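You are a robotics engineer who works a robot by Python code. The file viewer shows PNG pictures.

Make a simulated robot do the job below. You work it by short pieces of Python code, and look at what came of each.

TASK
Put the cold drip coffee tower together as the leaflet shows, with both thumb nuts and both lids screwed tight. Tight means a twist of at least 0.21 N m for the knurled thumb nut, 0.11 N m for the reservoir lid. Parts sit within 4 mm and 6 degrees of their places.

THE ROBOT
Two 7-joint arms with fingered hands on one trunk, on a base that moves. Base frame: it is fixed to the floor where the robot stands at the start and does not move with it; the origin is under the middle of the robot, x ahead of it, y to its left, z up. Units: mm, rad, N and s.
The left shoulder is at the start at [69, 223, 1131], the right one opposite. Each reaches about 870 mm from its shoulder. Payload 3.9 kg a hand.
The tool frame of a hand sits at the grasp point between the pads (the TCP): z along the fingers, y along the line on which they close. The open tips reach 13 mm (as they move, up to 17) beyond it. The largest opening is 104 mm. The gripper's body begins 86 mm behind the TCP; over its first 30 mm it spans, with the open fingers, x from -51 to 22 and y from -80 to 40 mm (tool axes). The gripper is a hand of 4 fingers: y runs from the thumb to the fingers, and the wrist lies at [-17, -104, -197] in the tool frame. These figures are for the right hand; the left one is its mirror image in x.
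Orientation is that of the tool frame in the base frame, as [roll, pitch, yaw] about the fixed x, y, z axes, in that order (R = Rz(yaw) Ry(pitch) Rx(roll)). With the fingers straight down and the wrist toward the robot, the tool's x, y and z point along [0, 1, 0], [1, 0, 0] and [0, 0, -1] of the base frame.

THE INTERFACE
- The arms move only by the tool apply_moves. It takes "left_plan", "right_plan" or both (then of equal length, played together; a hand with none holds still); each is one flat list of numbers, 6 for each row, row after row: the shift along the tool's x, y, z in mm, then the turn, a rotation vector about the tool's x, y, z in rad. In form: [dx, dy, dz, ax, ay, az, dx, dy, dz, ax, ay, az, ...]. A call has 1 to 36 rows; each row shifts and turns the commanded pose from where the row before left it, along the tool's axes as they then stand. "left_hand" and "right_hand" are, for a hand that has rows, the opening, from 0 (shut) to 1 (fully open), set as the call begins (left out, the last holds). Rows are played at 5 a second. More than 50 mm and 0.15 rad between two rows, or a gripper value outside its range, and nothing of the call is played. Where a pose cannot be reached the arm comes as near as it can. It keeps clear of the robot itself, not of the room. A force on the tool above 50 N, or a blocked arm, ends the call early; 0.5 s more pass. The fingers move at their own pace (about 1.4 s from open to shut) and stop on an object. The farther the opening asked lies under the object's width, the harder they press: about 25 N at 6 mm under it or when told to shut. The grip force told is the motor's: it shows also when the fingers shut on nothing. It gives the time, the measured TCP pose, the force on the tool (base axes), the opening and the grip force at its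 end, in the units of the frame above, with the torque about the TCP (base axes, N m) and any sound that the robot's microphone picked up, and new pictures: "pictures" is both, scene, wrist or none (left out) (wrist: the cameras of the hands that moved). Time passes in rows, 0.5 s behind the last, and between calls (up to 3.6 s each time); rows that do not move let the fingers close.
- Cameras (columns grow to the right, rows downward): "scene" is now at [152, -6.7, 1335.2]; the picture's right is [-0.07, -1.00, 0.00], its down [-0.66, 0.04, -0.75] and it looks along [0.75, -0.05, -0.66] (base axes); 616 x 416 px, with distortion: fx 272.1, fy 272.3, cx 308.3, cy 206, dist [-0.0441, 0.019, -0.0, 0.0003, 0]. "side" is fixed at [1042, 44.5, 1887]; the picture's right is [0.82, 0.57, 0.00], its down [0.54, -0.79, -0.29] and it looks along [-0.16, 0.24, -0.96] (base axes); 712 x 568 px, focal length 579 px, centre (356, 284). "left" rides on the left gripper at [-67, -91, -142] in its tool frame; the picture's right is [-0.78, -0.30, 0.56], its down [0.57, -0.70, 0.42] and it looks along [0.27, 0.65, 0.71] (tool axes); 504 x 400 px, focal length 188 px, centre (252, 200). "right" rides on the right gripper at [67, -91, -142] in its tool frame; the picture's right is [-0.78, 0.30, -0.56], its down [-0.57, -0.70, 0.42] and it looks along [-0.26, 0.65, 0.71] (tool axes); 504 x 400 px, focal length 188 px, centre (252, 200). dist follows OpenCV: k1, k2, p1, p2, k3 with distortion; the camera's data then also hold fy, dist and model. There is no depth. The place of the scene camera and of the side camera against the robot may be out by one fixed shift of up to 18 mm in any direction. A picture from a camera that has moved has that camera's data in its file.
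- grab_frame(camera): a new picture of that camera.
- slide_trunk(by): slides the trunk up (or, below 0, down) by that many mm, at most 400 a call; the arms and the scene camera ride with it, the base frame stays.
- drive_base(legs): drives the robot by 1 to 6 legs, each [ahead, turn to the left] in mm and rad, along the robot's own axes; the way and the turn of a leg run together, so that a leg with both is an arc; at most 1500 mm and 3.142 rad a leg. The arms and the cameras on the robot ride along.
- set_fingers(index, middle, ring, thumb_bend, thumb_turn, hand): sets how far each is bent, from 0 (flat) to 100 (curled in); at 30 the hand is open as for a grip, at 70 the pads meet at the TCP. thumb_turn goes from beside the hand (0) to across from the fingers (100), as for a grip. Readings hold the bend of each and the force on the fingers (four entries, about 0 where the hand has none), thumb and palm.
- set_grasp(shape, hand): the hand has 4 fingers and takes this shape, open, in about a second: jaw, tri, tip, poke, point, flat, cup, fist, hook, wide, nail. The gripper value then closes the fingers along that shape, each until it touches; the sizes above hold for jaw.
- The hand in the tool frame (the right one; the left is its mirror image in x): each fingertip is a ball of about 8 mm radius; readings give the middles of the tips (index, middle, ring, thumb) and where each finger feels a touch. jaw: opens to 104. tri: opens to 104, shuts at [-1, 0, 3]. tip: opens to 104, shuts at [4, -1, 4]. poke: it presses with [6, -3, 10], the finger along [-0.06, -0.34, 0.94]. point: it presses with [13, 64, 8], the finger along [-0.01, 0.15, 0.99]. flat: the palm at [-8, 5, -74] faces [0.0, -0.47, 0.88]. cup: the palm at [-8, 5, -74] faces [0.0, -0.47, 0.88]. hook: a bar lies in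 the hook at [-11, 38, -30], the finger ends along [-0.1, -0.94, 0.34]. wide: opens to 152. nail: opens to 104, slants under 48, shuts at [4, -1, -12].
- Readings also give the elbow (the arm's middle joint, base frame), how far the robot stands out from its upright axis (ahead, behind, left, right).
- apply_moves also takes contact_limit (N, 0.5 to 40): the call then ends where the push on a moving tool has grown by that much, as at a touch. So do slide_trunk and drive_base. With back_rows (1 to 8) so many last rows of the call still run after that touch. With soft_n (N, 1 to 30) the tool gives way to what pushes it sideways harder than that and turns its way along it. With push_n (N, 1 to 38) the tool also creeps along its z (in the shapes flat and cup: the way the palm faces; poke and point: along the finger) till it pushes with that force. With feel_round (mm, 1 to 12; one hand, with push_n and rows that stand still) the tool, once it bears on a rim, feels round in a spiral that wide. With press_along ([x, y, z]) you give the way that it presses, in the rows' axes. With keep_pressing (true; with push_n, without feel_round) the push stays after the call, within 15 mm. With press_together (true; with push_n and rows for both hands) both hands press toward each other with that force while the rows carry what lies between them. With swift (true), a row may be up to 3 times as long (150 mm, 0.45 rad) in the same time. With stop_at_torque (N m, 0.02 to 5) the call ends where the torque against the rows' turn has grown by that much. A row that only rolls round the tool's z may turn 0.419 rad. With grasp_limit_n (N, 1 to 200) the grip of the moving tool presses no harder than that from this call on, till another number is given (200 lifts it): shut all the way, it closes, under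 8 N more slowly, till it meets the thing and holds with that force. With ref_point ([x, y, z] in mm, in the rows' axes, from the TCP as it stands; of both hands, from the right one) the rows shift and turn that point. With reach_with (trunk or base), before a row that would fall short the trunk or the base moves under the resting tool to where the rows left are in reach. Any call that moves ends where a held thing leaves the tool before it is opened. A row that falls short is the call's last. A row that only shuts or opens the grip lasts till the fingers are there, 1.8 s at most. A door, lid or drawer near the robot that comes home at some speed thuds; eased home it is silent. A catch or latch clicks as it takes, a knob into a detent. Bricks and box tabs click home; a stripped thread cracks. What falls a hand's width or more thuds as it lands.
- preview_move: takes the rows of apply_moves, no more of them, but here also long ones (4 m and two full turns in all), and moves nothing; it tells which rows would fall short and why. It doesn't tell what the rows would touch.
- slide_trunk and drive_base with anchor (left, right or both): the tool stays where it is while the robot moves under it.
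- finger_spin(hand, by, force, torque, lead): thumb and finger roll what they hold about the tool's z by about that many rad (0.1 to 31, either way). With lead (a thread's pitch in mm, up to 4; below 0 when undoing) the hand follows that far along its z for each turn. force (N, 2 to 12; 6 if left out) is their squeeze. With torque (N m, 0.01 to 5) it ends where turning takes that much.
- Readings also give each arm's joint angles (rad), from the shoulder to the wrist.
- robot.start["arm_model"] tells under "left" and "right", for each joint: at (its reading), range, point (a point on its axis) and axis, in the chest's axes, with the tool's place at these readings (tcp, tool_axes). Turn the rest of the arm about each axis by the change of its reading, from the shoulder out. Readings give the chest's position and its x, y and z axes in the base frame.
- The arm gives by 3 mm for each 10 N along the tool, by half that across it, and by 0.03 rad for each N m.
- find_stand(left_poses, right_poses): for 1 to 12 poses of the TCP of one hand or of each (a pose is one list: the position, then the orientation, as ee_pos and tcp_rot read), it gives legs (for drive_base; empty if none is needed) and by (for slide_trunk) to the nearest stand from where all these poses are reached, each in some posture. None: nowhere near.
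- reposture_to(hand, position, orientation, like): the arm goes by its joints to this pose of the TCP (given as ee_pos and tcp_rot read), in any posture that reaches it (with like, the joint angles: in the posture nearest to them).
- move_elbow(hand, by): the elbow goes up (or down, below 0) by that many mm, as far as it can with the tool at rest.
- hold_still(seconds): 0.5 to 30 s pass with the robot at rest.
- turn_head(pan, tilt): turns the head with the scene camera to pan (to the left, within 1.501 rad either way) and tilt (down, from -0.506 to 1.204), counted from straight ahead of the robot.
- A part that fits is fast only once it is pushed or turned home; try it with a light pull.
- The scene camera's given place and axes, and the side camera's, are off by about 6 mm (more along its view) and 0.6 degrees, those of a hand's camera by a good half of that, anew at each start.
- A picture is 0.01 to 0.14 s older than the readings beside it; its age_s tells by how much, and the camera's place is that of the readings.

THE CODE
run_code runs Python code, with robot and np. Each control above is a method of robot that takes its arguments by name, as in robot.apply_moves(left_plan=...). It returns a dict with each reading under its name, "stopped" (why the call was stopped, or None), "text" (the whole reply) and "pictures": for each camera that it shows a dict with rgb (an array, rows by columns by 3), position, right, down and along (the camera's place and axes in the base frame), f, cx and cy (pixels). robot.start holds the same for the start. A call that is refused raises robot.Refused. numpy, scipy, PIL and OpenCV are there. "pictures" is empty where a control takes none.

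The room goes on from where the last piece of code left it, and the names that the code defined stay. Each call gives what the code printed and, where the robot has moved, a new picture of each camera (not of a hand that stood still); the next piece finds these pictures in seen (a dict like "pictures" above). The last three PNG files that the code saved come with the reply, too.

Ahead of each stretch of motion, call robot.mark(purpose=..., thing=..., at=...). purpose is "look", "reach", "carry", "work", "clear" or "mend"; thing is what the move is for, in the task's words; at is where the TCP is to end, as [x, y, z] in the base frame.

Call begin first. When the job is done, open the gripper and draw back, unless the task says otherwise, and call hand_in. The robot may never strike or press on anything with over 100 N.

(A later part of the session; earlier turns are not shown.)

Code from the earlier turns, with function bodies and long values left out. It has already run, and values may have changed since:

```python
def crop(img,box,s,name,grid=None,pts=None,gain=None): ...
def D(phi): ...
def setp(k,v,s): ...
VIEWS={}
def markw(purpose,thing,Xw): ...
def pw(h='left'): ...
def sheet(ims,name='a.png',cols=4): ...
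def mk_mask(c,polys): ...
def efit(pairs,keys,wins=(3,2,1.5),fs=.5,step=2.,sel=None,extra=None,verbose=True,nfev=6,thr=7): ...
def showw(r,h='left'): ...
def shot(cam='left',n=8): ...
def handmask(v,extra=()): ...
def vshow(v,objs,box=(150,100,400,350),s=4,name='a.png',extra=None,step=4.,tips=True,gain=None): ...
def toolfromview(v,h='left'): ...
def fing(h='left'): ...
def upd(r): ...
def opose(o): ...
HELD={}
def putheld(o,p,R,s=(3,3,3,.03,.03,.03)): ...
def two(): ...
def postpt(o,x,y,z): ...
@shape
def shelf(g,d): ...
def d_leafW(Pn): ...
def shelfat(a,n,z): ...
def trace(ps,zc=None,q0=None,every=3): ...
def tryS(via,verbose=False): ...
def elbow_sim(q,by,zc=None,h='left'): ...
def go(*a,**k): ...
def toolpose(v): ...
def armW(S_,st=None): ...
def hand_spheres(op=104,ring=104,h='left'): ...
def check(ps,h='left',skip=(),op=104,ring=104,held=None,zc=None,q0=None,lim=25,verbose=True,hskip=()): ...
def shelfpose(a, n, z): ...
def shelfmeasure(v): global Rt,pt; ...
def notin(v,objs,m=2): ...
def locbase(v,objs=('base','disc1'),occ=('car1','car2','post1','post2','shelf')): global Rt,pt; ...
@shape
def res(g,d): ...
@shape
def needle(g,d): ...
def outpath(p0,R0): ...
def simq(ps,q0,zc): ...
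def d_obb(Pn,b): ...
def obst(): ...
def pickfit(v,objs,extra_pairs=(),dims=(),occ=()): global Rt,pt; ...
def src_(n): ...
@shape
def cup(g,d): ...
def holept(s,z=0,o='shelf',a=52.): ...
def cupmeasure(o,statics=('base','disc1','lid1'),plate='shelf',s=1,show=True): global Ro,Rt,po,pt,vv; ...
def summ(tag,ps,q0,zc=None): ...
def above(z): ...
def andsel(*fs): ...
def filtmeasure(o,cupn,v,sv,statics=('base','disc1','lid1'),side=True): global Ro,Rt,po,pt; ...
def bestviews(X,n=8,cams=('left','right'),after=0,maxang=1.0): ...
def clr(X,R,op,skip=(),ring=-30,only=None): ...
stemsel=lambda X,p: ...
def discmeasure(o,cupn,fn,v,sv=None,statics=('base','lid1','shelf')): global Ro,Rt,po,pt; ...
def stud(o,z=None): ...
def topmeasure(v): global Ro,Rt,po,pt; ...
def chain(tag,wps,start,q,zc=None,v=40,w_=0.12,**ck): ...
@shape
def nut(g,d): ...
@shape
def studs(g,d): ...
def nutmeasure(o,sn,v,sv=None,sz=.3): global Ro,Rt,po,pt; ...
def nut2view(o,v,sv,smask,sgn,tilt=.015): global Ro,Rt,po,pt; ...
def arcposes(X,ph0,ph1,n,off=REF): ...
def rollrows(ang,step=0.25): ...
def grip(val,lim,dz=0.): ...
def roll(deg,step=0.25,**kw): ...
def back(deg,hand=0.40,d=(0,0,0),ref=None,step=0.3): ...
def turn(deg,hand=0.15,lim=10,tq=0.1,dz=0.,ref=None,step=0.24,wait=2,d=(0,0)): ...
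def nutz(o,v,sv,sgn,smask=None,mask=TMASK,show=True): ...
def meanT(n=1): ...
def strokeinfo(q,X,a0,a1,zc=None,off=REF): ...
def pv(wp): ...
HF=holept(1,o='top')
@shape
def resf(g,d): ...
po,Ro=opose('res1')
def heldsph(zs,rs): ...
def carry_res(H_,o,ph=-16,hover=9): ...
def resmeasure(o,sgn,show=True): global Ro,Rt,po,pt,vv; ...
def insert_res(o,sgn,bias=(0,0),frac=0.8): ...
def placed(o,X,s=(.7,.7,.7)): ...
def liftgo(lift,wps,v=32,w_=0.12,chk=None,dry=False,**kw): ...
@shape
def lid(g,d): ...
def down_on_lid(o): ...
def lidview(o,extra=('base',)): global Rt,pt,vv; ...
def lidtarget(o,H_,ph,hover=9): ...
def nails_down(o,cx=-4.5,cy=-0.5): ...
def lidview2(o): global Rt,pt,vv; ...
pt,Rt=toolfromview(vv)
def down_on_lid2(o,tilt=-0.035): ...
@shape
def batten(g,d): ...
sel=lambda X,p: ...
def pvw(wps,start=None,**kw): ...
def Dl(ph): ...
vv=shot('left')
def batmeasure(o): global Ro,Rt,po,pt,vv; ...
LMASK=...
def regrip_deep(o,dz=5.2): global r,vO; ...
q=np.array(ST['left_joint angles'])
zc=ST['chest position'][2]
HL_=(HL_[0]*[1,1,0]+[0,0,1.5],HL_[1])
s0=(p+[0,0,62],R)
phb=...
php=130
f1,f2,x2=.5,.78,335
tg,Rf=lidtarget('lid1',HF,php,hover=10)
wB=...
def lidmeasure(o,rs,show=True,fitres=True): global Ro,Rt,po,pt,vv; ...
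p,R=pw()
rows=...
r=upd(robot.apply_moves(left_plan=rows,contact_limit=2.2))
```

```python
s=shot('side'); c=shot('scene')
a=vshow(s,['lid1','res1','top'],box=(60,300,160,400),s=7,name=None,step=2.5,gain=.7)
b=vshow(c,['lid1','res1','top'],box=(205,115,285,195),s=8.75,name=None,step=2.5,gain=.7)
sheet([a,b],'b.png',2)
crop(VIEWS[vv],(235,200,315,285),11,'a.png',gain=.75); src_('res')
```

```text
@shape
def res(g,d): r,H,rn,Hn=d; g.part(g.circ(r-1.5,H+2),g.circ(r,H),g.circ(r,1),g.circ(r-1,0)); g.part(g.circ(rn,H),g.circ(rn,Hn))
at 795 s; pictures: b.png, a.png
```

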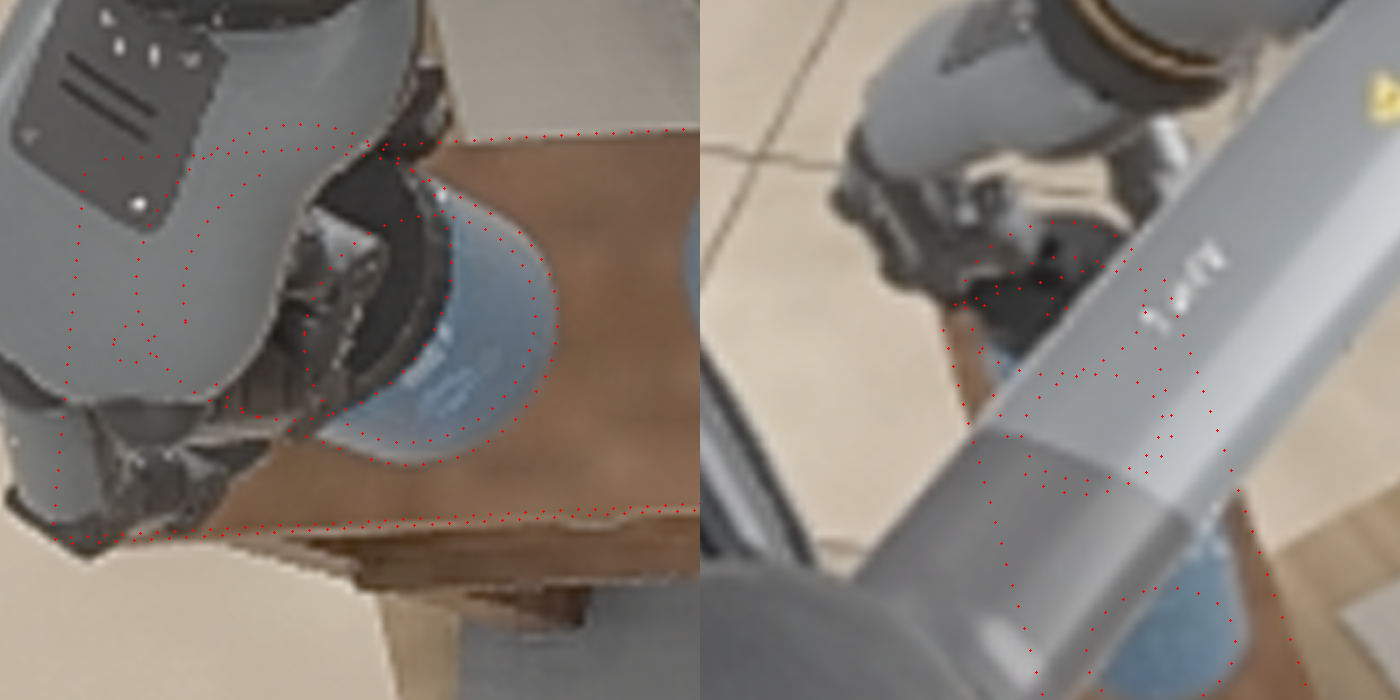

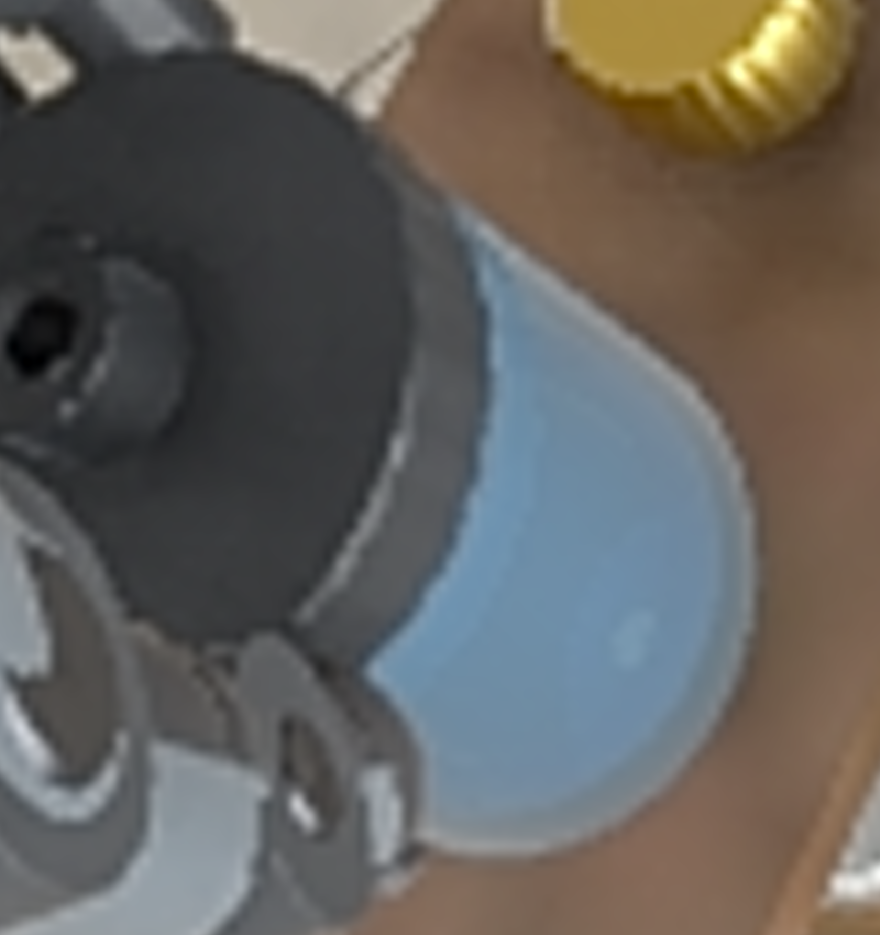

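```python
markw('work','reservoir lid',HF+[0,0,62])
r=upd(robot.apply_moves(left_plan=[0.]*6*4,push_n=4)); showw(r); fing(); lidmeasure('lid1','res1')
```

```text
t 795.7 l p [ 246.5  643.3 1069.1] phi 129.7 tilt [-0.1  0.5] F [ 0.1 -0.3  3.8] T [0.03 0.01 0.  ] w 51.5 gf 9.6 elb [  13.  364. 1214.] q [-0.14  0.43  0.38  1.66 -0.19 -1.84  1.74] zc 1474.3
  tips [[-10.3, 33.9, 4.4], [11.1, 33.4, 4.0], [29.8, -5.2, -63.5], [0.0, -35.1, 3.4]] touch [[-9.4, 28.1, 3.8], [10.4, 29.1, 3.8], None, [0.3, -28.4, 2.9]] ff [4.2, 5.2, 0.0, 0.0, 8.8, 0.0] bend [50.0, 49.0, 100.0, 50.0, 100.0]
{('L259', 'top'): (241, 0.19), ('L259', 'nut1'): (5, 0.39), ('L259', 'nut2'): (44, 0.29)} view-reading [-0.5 -0.  -1.2]
{('L259', 'lid1'): (33, 0.1)}
{('L259', 'res1'): (43, 0.14)} res-hole [-0.88 -0.16 -3.25]
in hand [1.44 0.77 6.74] tilt [ 0.1 -0.5] lid-neck [ 0.12 -0.11 -0.21]
at 796 s; pictures: scene, side, a.png
```

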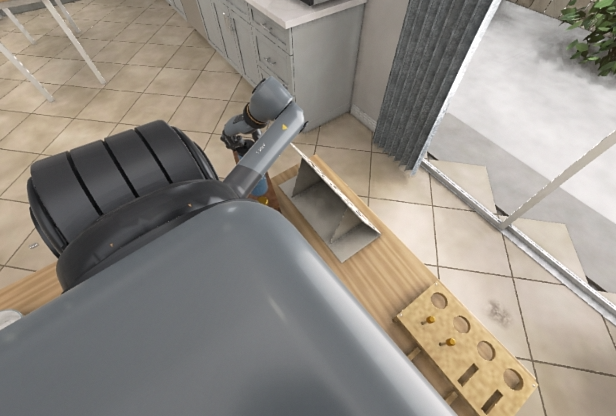

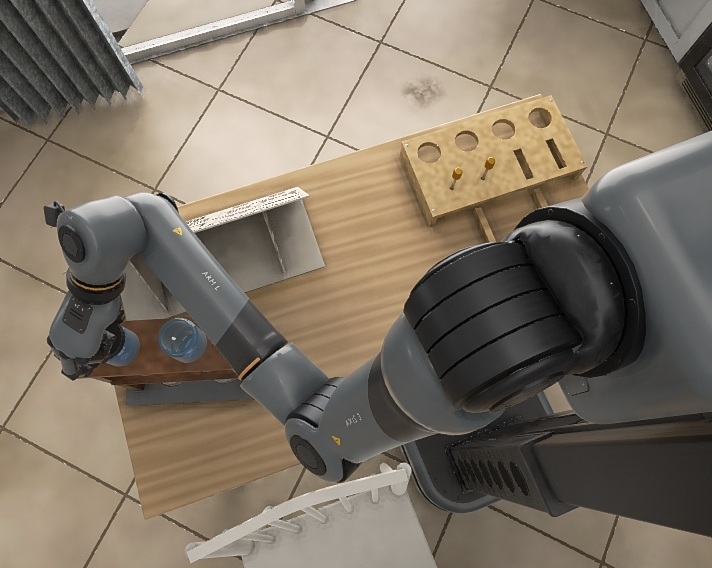

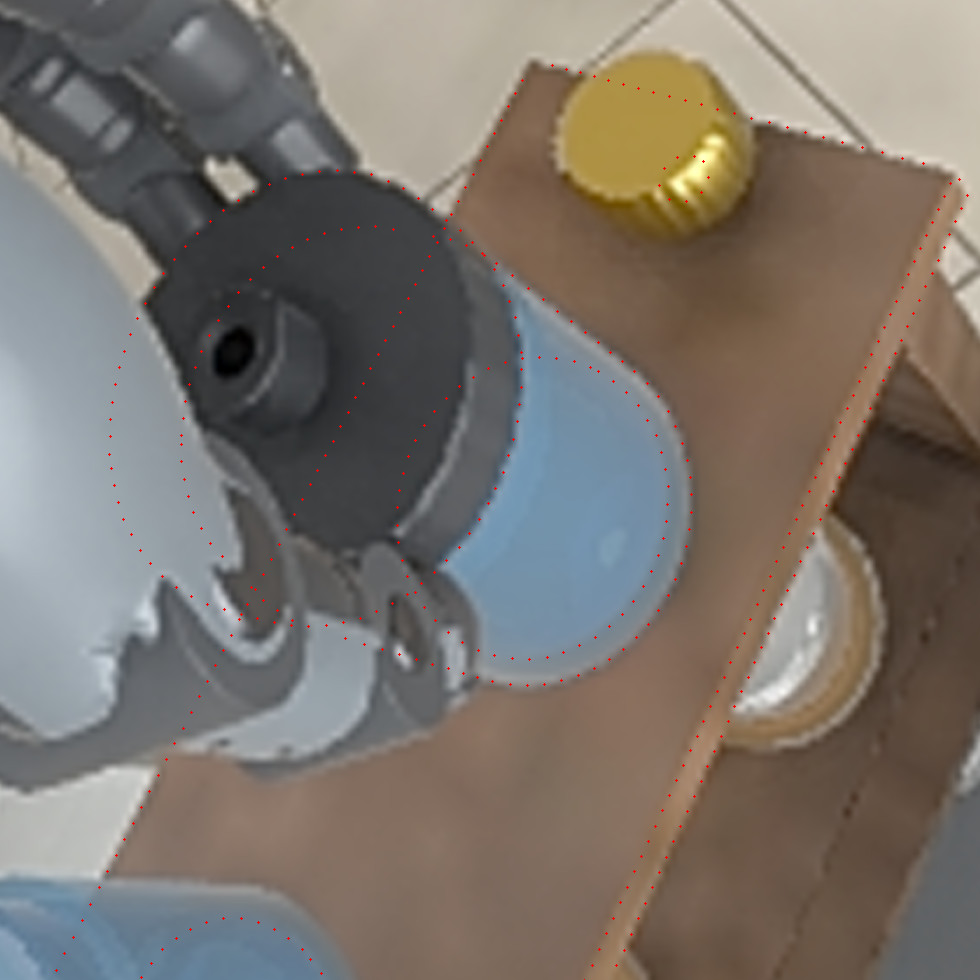

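```python
REFL=[1.7,0.6,0.]
def lidturn(deg,push=8,tq=0.12,step=0.2,hand=None,lim=None,wait=0,d=(0,0),tail=3):
    rows=[float(d[0]),float(d[1]),0.,0.,0.,0.]*(1 if (wait or any(d)) else 0)+[0.]*6*max(0,wait-1)+rollrows(np.radians(deg),step)+[0.]*6*tail
    kw={}
    if hand is not None: kw['left_hand']=float(hand)
    if lim is not None: kw['grasp_limit_n']=lim
    if tq: kw['stop_at_torque']=tq
    r=upd(robot.apply_moves(left_plan=rows,push_n=push,ref_point=list(REFL),**kw)); showw(r); fing(); return r
r=lidturn(110,push=8,hand=0.30,lim=22,wait=3,tail=2); lidmeasure('lid1','res1')
```

```text
t 799.5 l p [ 245.5  640.8 1066.5] phi 20.2 tilt [-0.1  0.3] F [-2.2 -0.3  6.2] T [ 0.   -0.02  0.03] w 47.5 gf 21.6 elb [-144.  444. 1366.] q [-0.84  0.92  0.41  1.89  1.   -0.65  0.11] zc 1474.4
  tips [[-9.8, 32.7, 2.4], [11.1, 33.4, 4.0], [29.8, -5.2, -63.5], [0.1, -34.8, 2.8]] touch [[-9.1, 28.2, 3.5], [10.6, 28.9, 3.7], None, [1.0, -29.5, 2.5]] ff [10.7, 11.1, 0.0, 0.0, 22.7, 0.0] bend [51.0, 50.0, 100.0, 54.0, 100.0]
{('L260', 'top'): (182, 0.07), ('L260', 'nut1'): (36, 0.41)} view-reading [ 0.8 -0.6 -2.2]
{('L260', 'lid1'): (33, 0.3)}
{('L260', 'res1'): (41, 0.13)} res-hole [ 0.29 -0.86 -3.67]
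in hand [1.92 0.71 6.51] tilt [0.8 0.7] lid-neck [ 0.81 -0.08 -3.18]
at 800 s; pictures: scene, left, side, a.png
```

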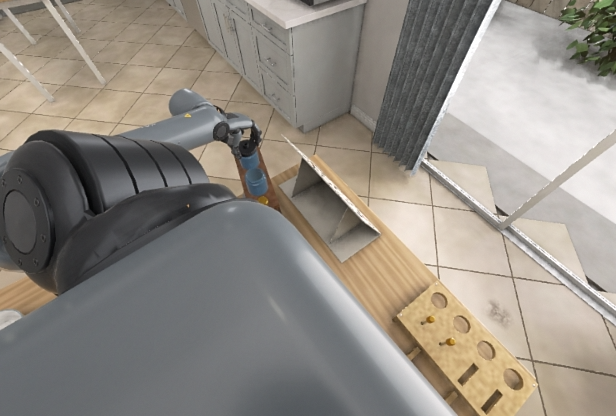

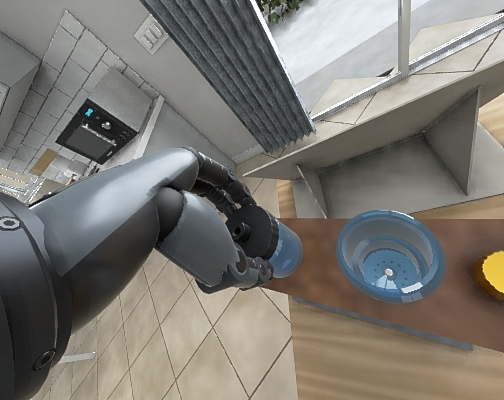

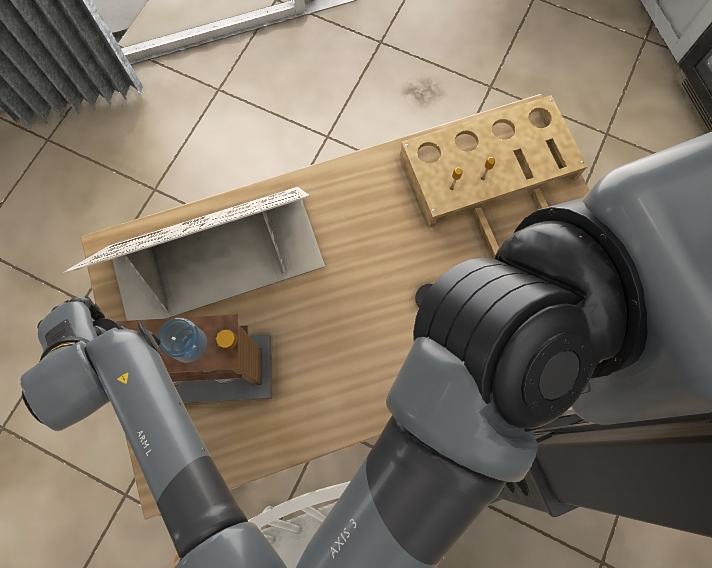

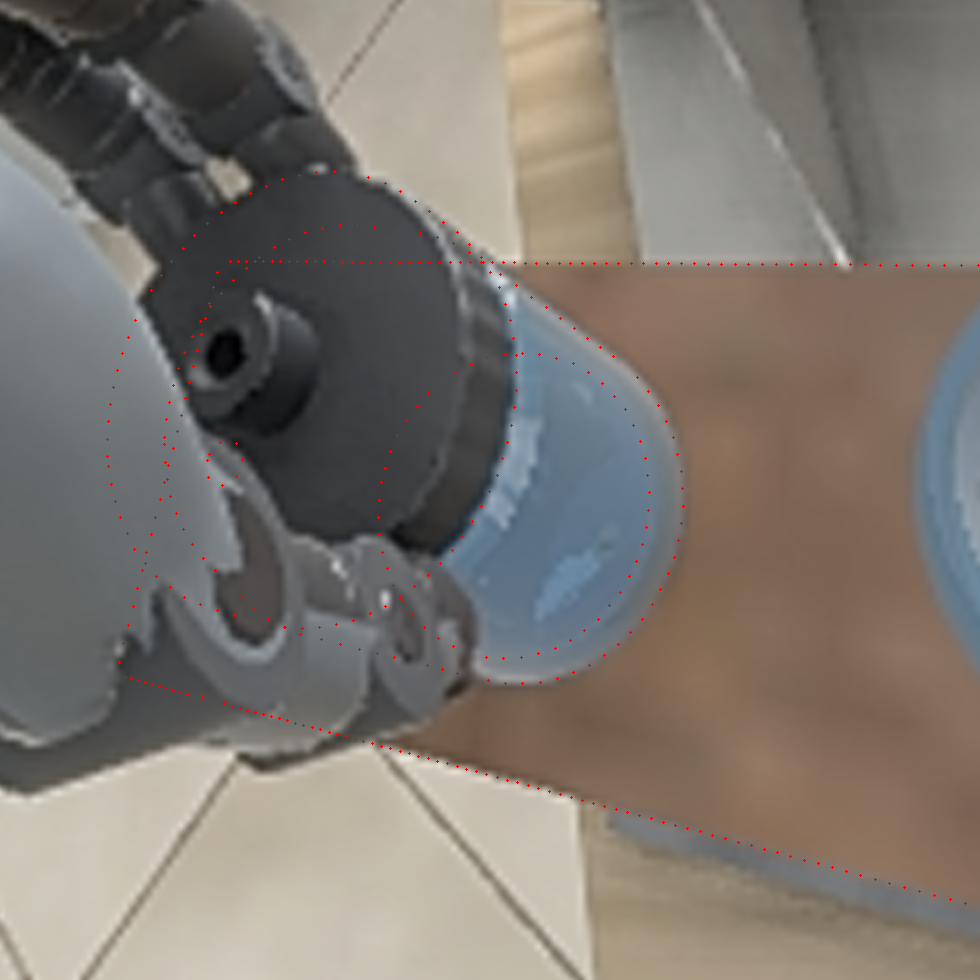

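```python
print(robot.preview_move(left_plan=rollrows(np.radians(140),0.2))['text'].split('\n')[0])
r=lidturn(130,push=10,d=(0.25,-1.1),tail=2); lidmeasure('lid1','res1')
```

```text
every row is in reach
t 802.9 l p [ 242.5  644.7 1065.3] phi -110.0 tilt [0.2 0.1] F [-1.2  1.4  9.8] T [-0.04 -0.01  0.03] w 47.5 gf 22.0 elb [  51.  505. 1364.] q [ 0.    1.18 -0.03  1.07  1.66 -1.86 -2.41] zc 1474.4
  tips [[-9.8, 32.7, 2.4], [11.1, 33.4, 4.0], [29.8, -5.2, -63.5], [0.1, -34.8, 2.8]] touch [[-9.0, 28.3, 2.6], [9.3, 29.2, 3.6], None, [0.7, -29.7, 3.6]] ff [11.0, 11.1, 0.0, 0.0, 22.8, 0.0] bend [51.0, 50.0, 100.0, 55.0, 100.0]
{('L261', 'top'): (272, 0.28), ('L261', 'nut2'): (61, 0.44)} view-reading [ 1.5 -1.5 -2. ]
{('L261', 'lid1'): (32, 0.23)}
{('L261', 'res1'): (41, 0.37)} res-hole [ 0.58 -0.68 -3.25]
in hand [1.98 0.63 6.54] tilt [ 0.4 -0.7] lid-neck [-0.04 -0.57 -4.58]
at 803 s; pictures: scene, left, side, a.png
```

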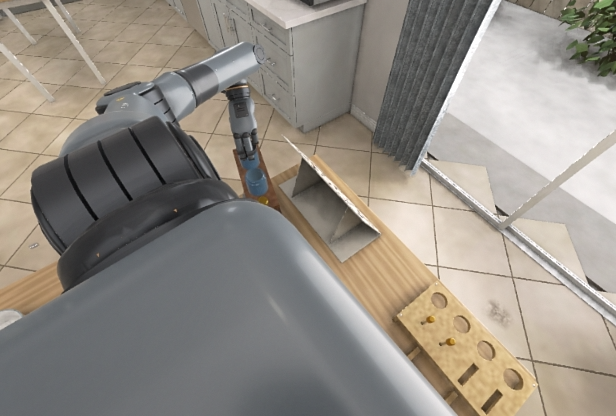

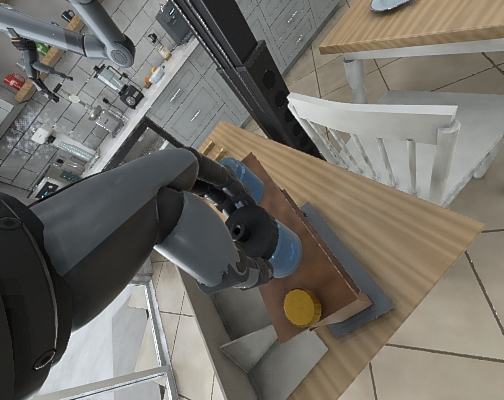

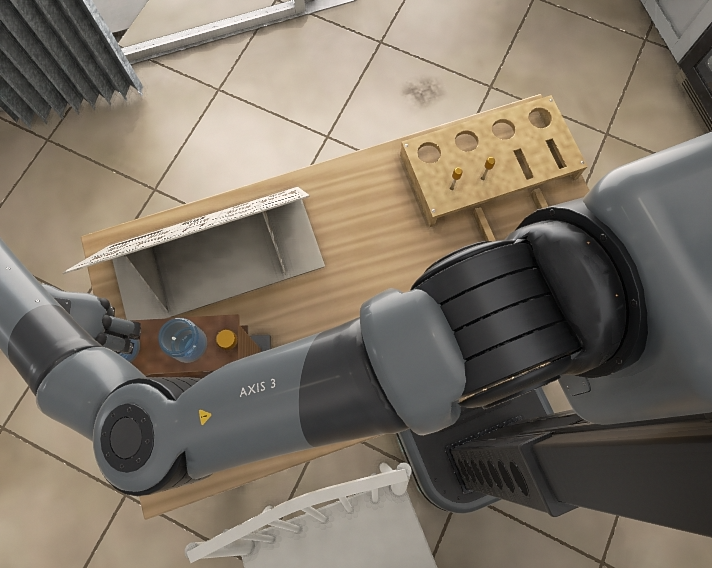

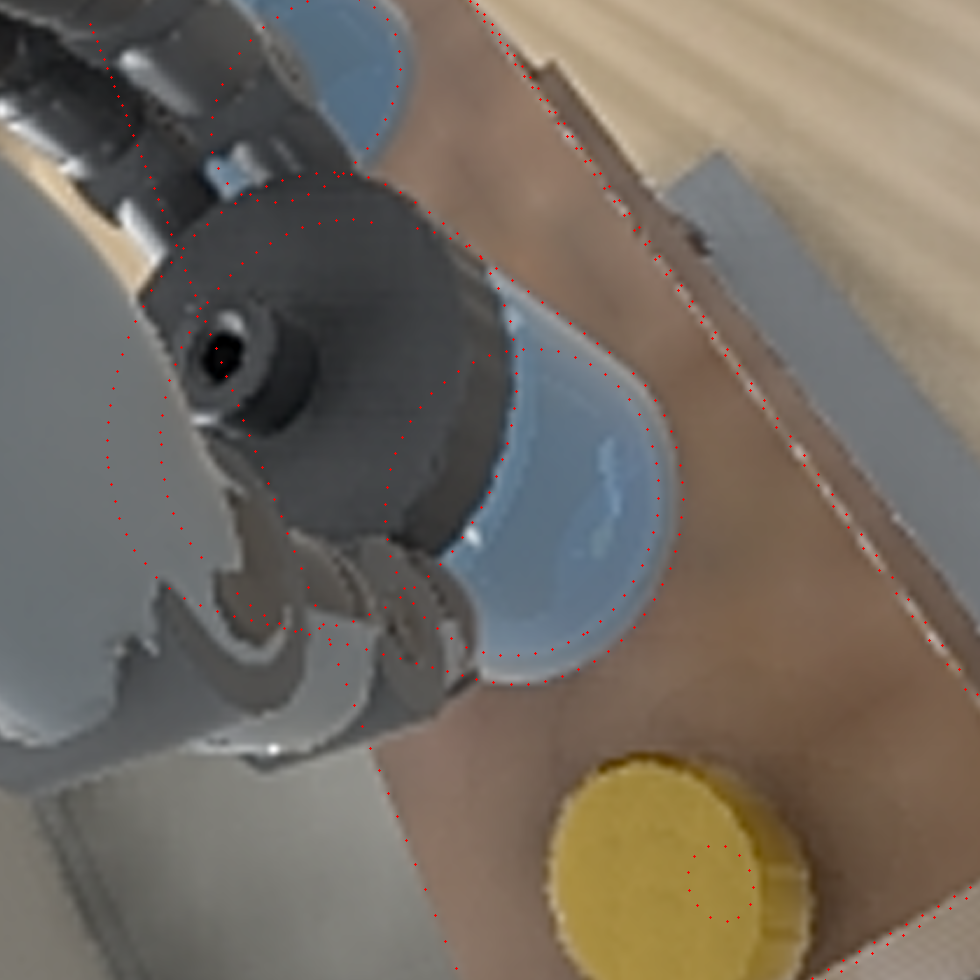

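```python
def lidback(deg,up=3.5,hand=0.62,step=0.3,d=(0,0)):
    rows=[float(d[0]),float(d[1]),-float(up),0.,0.,0.]+[0.]*6+rollrows(-np.radians(deg),step)
    r=upd(robot.apply_moves(left_plan=rows,left_hand=float(hand),ref_point=list(REFL))); showw(r); return r
p,R=pw(); print(p+R@np.array(REFL)); dd=R.T@np.array([-0.5,0.6,0])
r=lidback(235,up=3.6,d=dd[:2]); HELD['lid1']=(np.array([1.6,.6,7.2]),HELD['lid1'][1])
def lidmeasure2(o,rs):
    # lid rests on its neck, the hand is open
    global vv,pt,Rt
    vv=shot('left',12); handmask(vv); setp('v_'+vv,[0,-.4,-.8,-.001,.002,-.003],[2,2,1.5,.004,.004,.004]); h_=holept(1 if rs=='res1' else -1,o='top')
    occ=[o,'res1','res2']+[x for x in('lid1','lid2') if x!=o and opose(x)[0][2]>900]
    st=efit([(vv,'top'),(vv,'nut1'),(vv,'nut2')],['v_'+vv],wins=(4,3,2,1.5),fs=.4,sel={'top':notin(vv,occ+['nut1','nut2'],m=3),'nut1':notin(vv,occ,m=3),'nut2':notin(vv,occ,m=3)},verbose=False); pt,Rt=toolfromview(vv)
    z=opose(o)[0][2]; placed(o,[h_[0],h_[1],z],(.8,.8,2)); print(efit([(vv,o)],['o_'+o],wins=(3,2,1.5,1.2),fs=.4,verbose=False,thr=5))
    po=opose(o)[0]; print('view-reading',(pt-pw()[0]).round(1),'in hand',(Rt.T@(po-pt)).round(2),'lid-neck',(po-h_-[0,0,62.1-3.3]).round(2))
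    vshow(vv,[o,rs,'top'],box=(205,180,345,320),s=7,name='a.png',gain=.7,step=2.5,tips=False)
lidmeasure2('lid1','res1')
```

```text
[ 243.91   643.596 1065.302]
t 806.7 l p [ 245.2  643.6 1063.1] phi 125.2 tilt [ 0.1 -0. ] F [-0.2 -0.7 -0.2] T [-0.03  0.01  0.02] w 65.8 gf 0.1 elb [   6.  358. 1210.] q [-0.16  0.4   0.39  1.68 -0.21 -1.78  1.67] zc 1474.0
{('L262', 'lid1'): (34, 0.2)}
view-reading [-0.4  0.6 -1.6] in hand [ 0.65 -0.8   3.37] lid-neck [-0.43 -0.   -3.14]
at 807 s; pictures: scene, left, side, a.png
```

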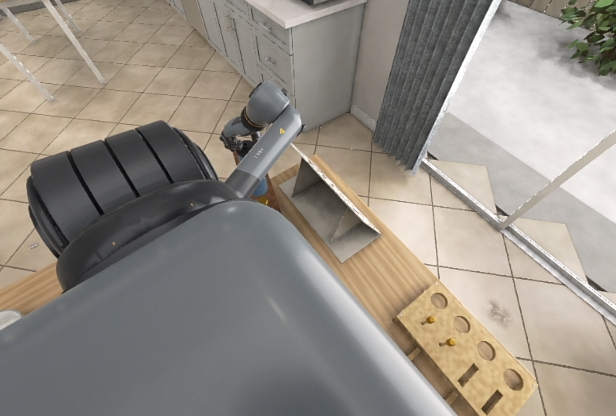

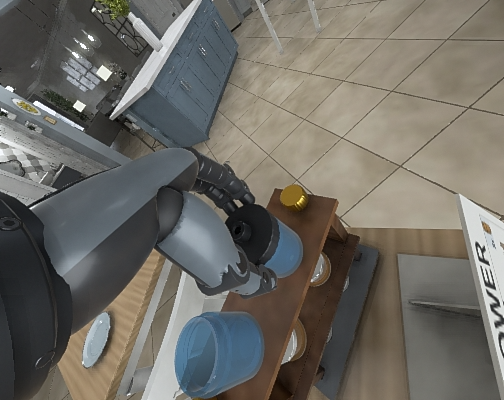

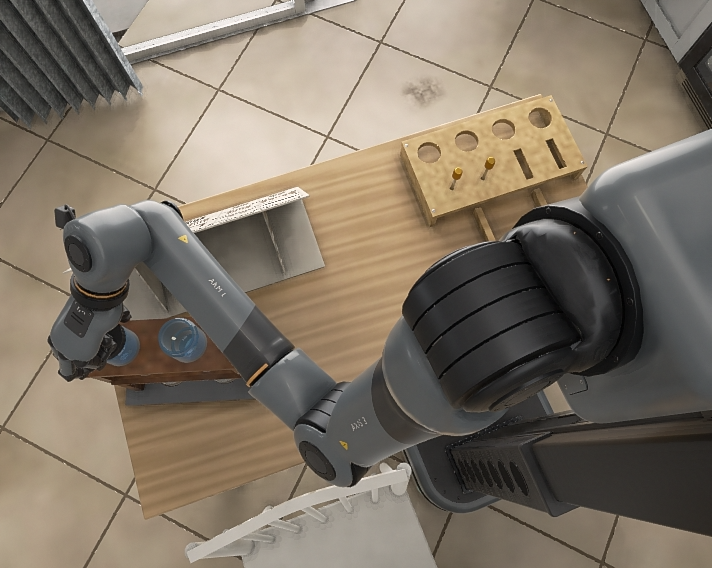

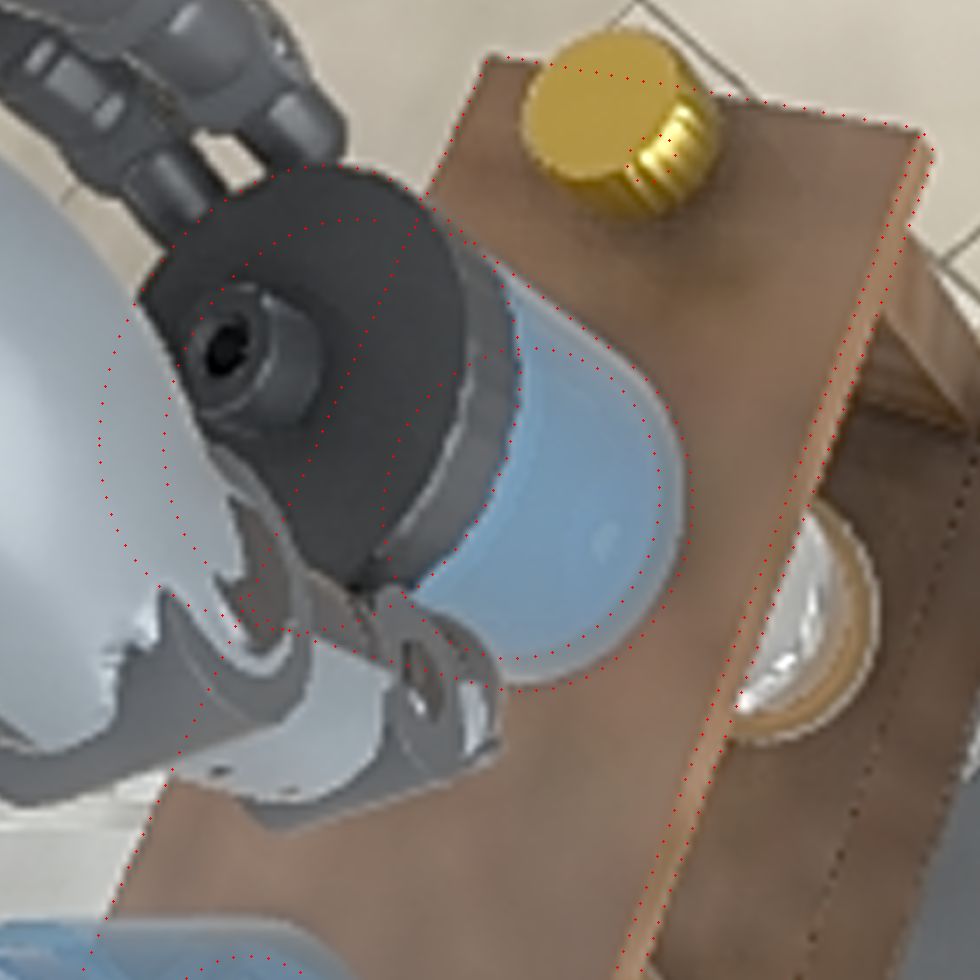

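```python
r=upd(robot.apply_moves(left_plan=[-0.3,-0.4,-3.0,0,0,0]+[0.]*12,left_hand=0.30,grasp_limit_n=25)); showw(r); fing()
lidmeasure2('lid1','res1'); e=Rt.T@(opose('lid1')[0]-pt); HELD['lid1']=(np.array([1.6,.6,e[2]]),np.diag([1.,-1,-1]))
```

```text
t 807.7 l p [ 246.5  643.7 1066.8] phi 125.1 tilt [-0.1 -0.1] F [-0.  -0.5  0. ] T [ 0.03  0.01 -0.02] w 50.1 gf 24.9 elb [   7.  361. 1213.] q [-0.15  0.4   0.39  1.69 -0.21 -1.79  1.66] zc 1473.9
  tips [[-10.6, 32.9, 3.6], [11.0, 33.5, 4.6], [29.9, -7.1, -57.1], [-0.6, -34.2, 3.0]] touch [[-7.6, 28.8, 3.6], [9.3, 29.2, 3.8], None, [1.1, -28.8, 2.1]] ff [10.1, 12.2, 0.0, 0.0, 21.7, 0.1] bend [51.0, 51.0, 97.0, 52.0, 100.0]
{('L263', 'lid1'): (31, 0.14)}
view-reading [-1.7 -0.1 -2.3] in hand [ 0.16 -0.38  5.36] lid-neck [-0.3  -0.   -2.16]
at 808 s; pictures: scene, left, side, a.png
```

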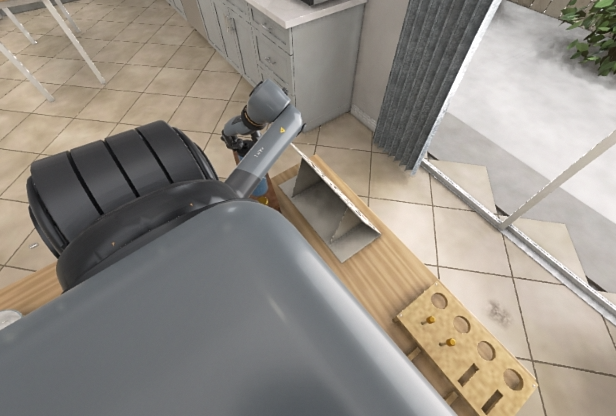

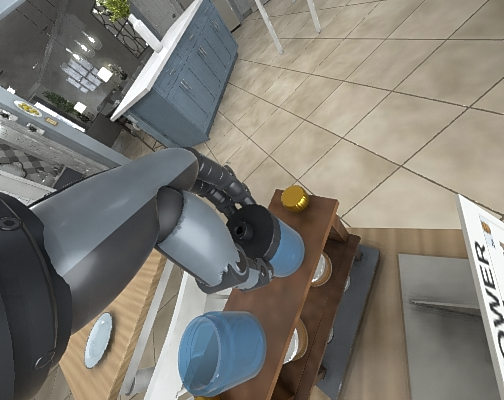

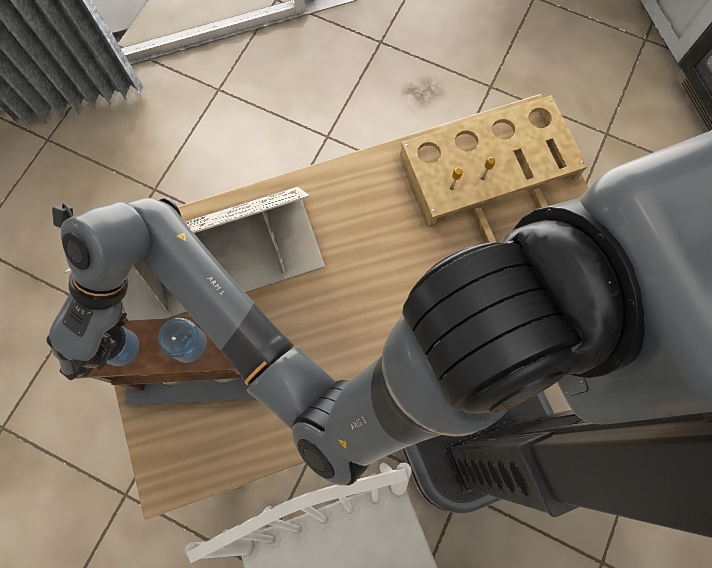

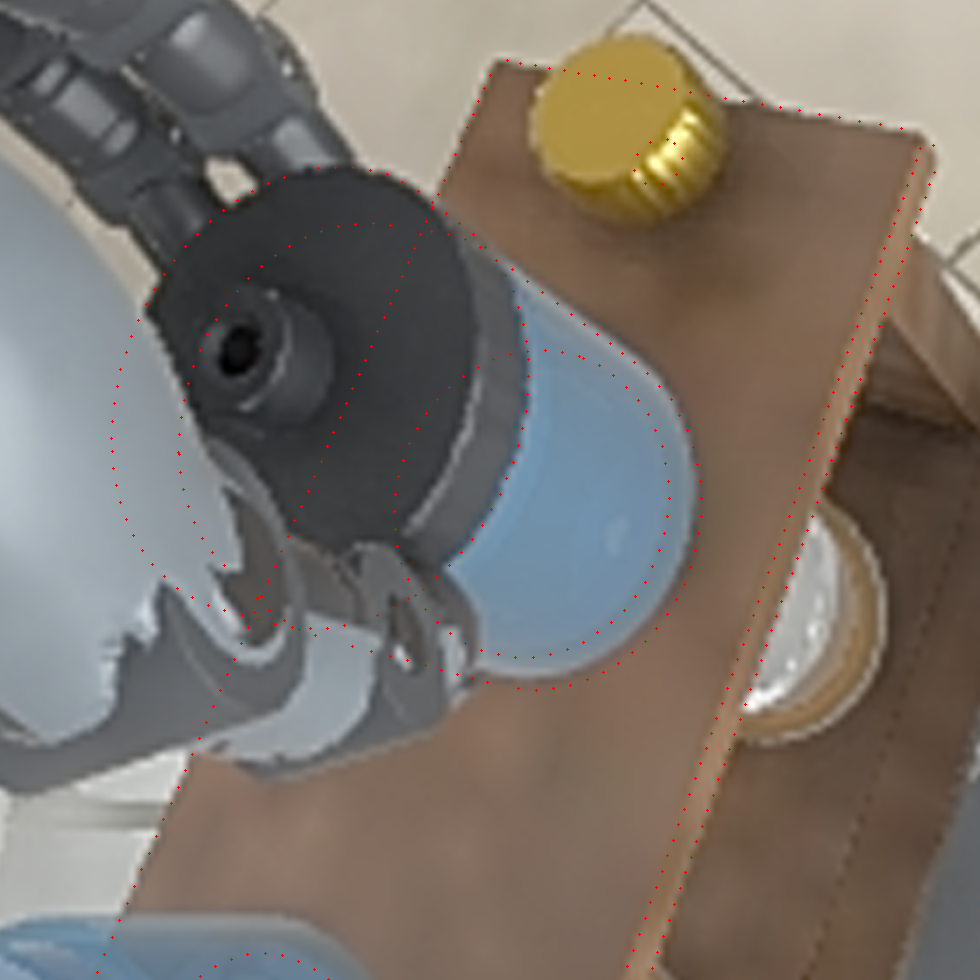

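```python
HELD['lid1']=(np.array([1.4,.6,6.8]),np.diag([1.,-1,-1])); REFL=[1.9,0.9,0.]
r=lidturn(235,push=12,wait=4,tail=2,tq=0.13); lidmeasure('lid1','res1')
```

```text
t 813.4 l p [ 242.4  644.2 1062.4] phi -109.7 tilt [0.2 0. ] F [ 2.1 -1.6 11.9] T [-0.05  0.04  0.02] w 46.5 gf 25.3 elb [  52.  504. 1364.] q [ 0.01  1.17 -0.03  1.05  1.65 -1.86 -2.42] zc 1475.0
  tips [[-10.6, 32.9, 3.6], [11.0, 33.5, 4.6], [30.0, -4.8, -64.2], [-0.6, -34.2, 3.0]] touch [[-7.3, 27.4, 3.5], [9.1, 27.3, 4.2], None, [0.3, -29.6, 2.2]] ff [12.4, 15.5, 0.0, 0.0, 25.2, 0.0] bend [51.0, 51.0, 100.0, 58.0, 100.0]
{('L264', 'top'): (272, 0.29), ('L264', 'nut2'): (62, 0.57)} view-reading [ 3.2 -1.4 -2.2]
{('L264', 'lid1'): (33, 0.21)}
{('L264', 'res1'): (43, 0.24)} res-hole [ 0.66 -0.6  -3.26]
in hand [0.99 0.96 6.69] tilt [-0.3 -0. ] lid-neck [ 0.38 -1.12 -7.82]
at 813 s; pictures: scene, left, side, a.png
```

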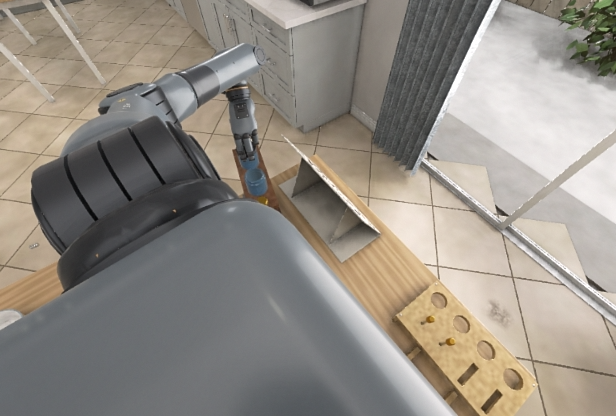

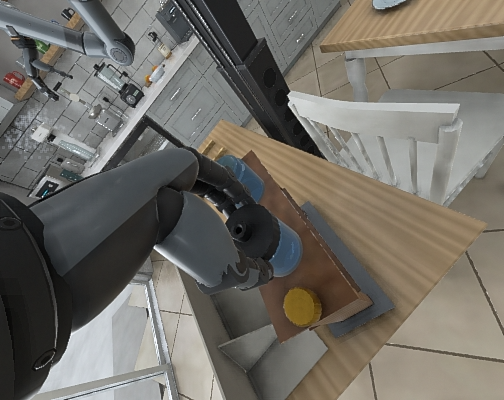

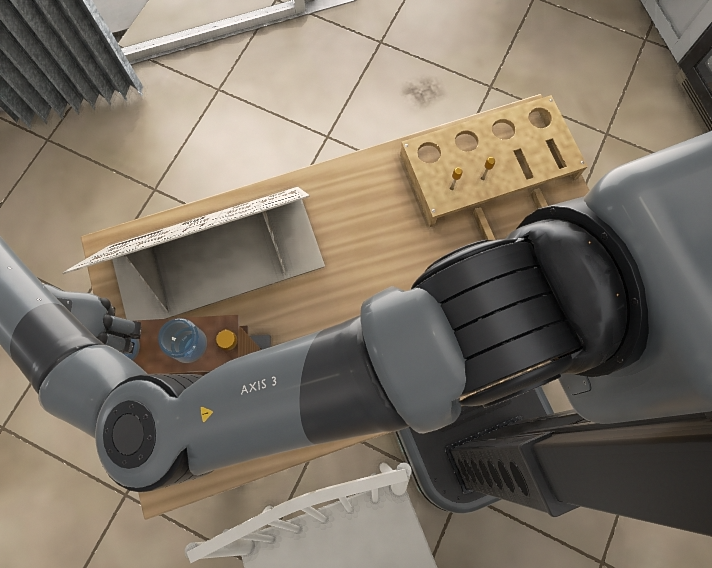

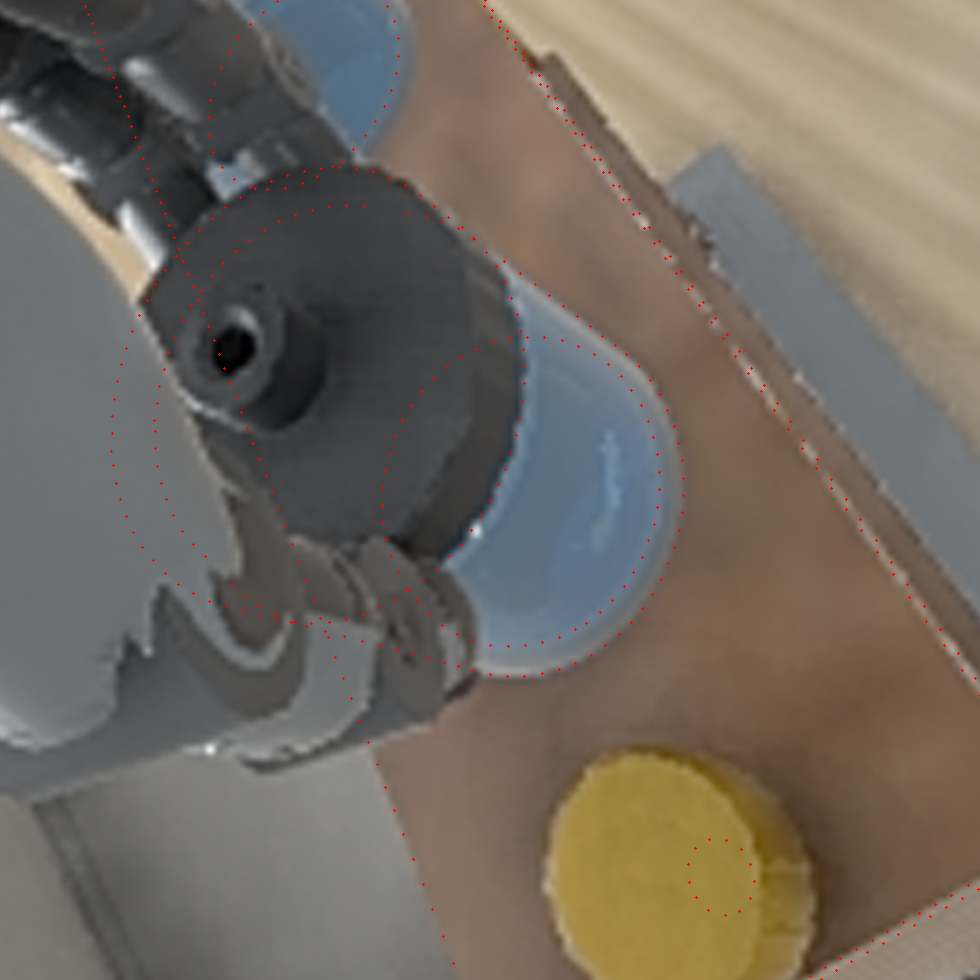

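```python
p,R=pw(); print(p+R@np.array(REFL)); dd=R.T@np.array([1.0,-0.3,0])
r=lidback(215,up=7.0,d=dd[:2]); lidmeasure2('lid1','res1')
```

```text
[ 243.878  642.699 1062.404]
t 817.1 l p [ 244.8  642.5 1062.7] phi 105.2 tilt [0.2 0.3] F [ 0.3 -0.1  0.2] T [0.02 0.   0.02] w 64.9 gf 0.0 elb [ -40.  356. 1220.] q [-0.3   0.41  0.37  1.8  -0.16 -1.57  1.44] zc 1475.4
{('L265', 'lid1'): (37, 0.14)}
view-reading [ 0.8  0.7 -2.1] in hand [-0.46  0.84  5.39] lid-neck [ 0.67  0.93 -6.13]
at 817 s; pictures: scene, left, side, a.png
```

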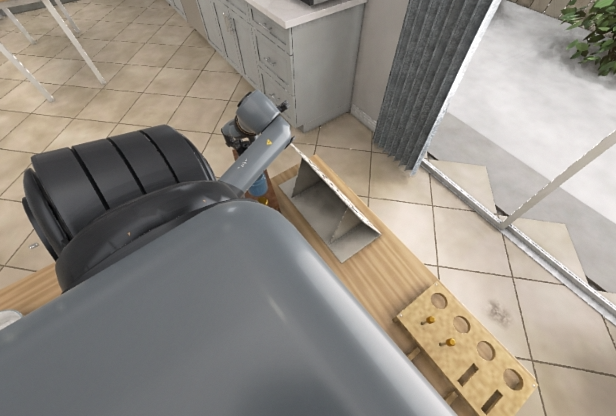

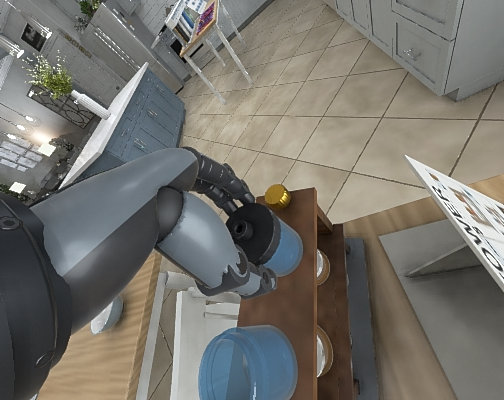

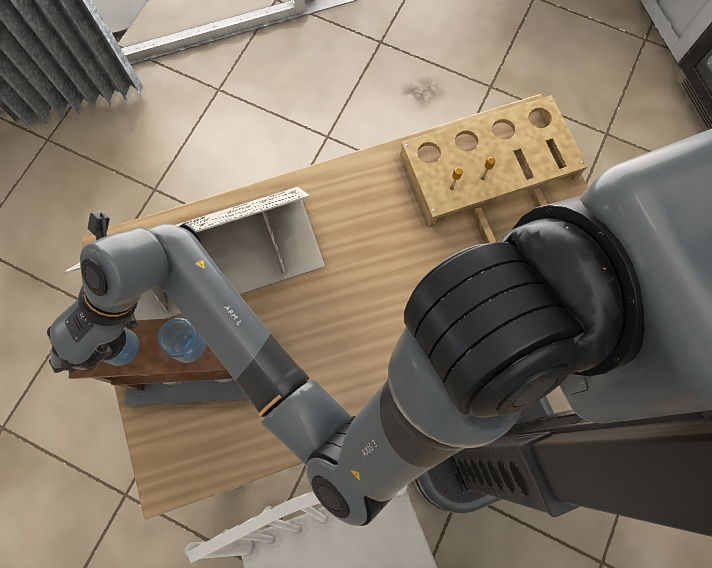

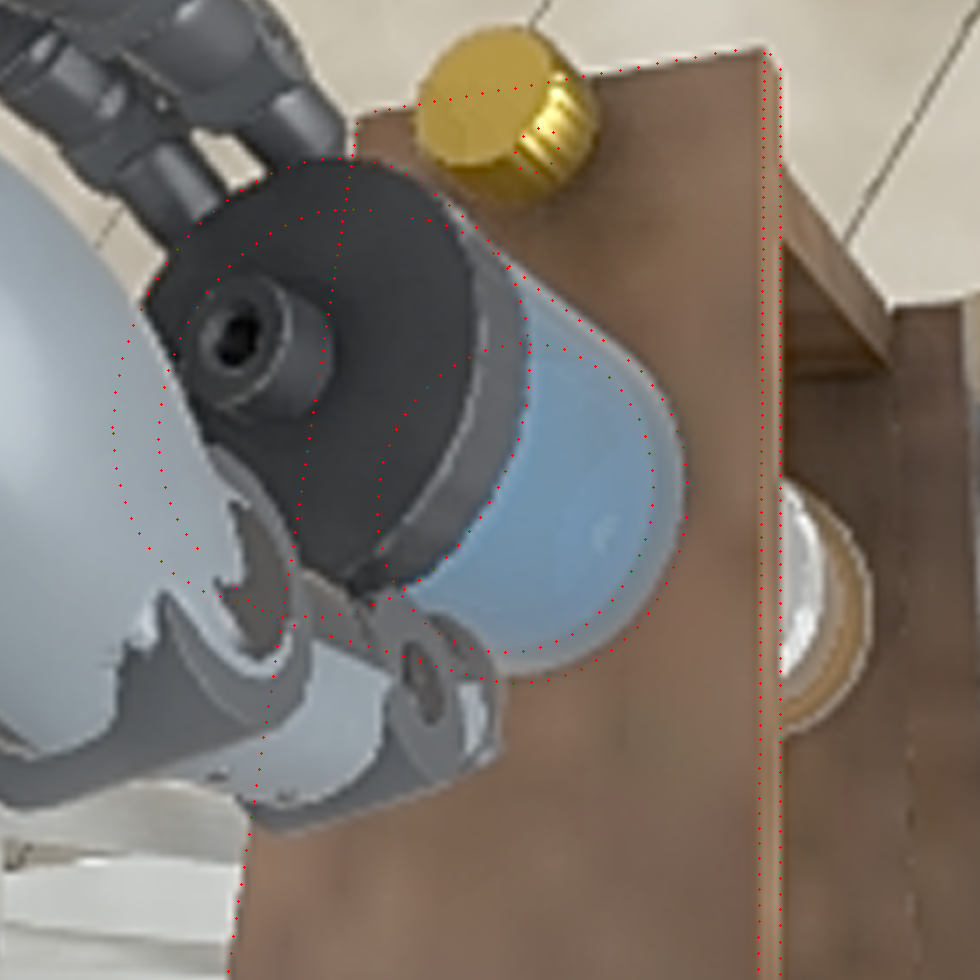

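```python
r=upd(robot.apply_moves(left_plan=[-0.6,1.1,-0.8,0,0,0]+[0.]*12,left_hand=0.25,grasp_limit_n=200)); showw(r); fing()
HELD['lid1']=(np.array([1.4,.6,7.4]),np.diag([1.,-1,-1])); REFL=[1.8,0.8,0.]
r=lidturn(105,push=17,wait=6,tail=3,tq=0.17,step=0.12); lidmeasure('lid1','res1')
```

```text
t 818.1 l p [ 245.9  644.4 1063.7] phi 105.1 tilt [0.1 0.2] F [-0.9  0.4 -0.1] T [-0.01 -0.01 -0.02] w 49.5 gf 25.2 elb [ -36.  356. 1220.] q [-0.3   0.41  0.37  1.8  -0.15 -1.57  1.44] zc 1475.3
  tips [[-9.9, 33.0, 3.8], [11.1, 33.7, 3.5], [30.2, -7.0, -57.3], [0.2, -33.9, 3.3]] touch [[-8.7, 28.5, 3.9], [7.8, 28.9, 4.4], None, [-0.2, -28.0, 3.0]] ff [11.6, 12.1, 0.0, 0.0, 23.1, 0.0] bend [50.0, 50.0, 97.0, 53.0, 100.0]
t 822.2 l p [ 247.7  643.2 1060.6] phi 40.9 tilt [0.5 0.9] F [-1.  -0.9  4.1] T [-0.05  0.04  0.01] w 46.8 gf 24.9 elb [-136.  404. 1304.] q [-0.7   0.68  0.4   1.92  0.52 -0.83  0.54] zc 1475.3
   > stopped in row 17 (left hand): the torque grew by the amount asked; the commanded pose is now the measured one
  tips [[-9.9, 33.0, 3.8], [11.0, 33.5, 2.9], [29.7, -3.9, -64.1], [-0.7, -33.7, 2.8]] touch [[-8.0, 28.5, 4.1], [8.9, 28.6, 2.7], None, [-1.6, -28.6, 2.4]] ff [12.6, 13.3, 0.1, 0.1, 26.3, 0.0] bend [51.0, 51.0, 100.0, 54.0, 100.0]
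{('L266', 'top'): (202, 0.05), ('L266', 'nut1'): (22, 0.32)} view-reading [-1.1  0.3 -2.1]
{('L266', 'lid1'): (34, 0.34)}
{('L266', 'res1'): (41, 0.21)} res-hole [ 0.86  0.28 -3.29]
in hand [1.29 1.43 7.06] tilt [-0.1 -0.5] lid-neck [ 0.9   1.95 -9.87]
at 822 s; pictures: scene, left, side, a.png
```

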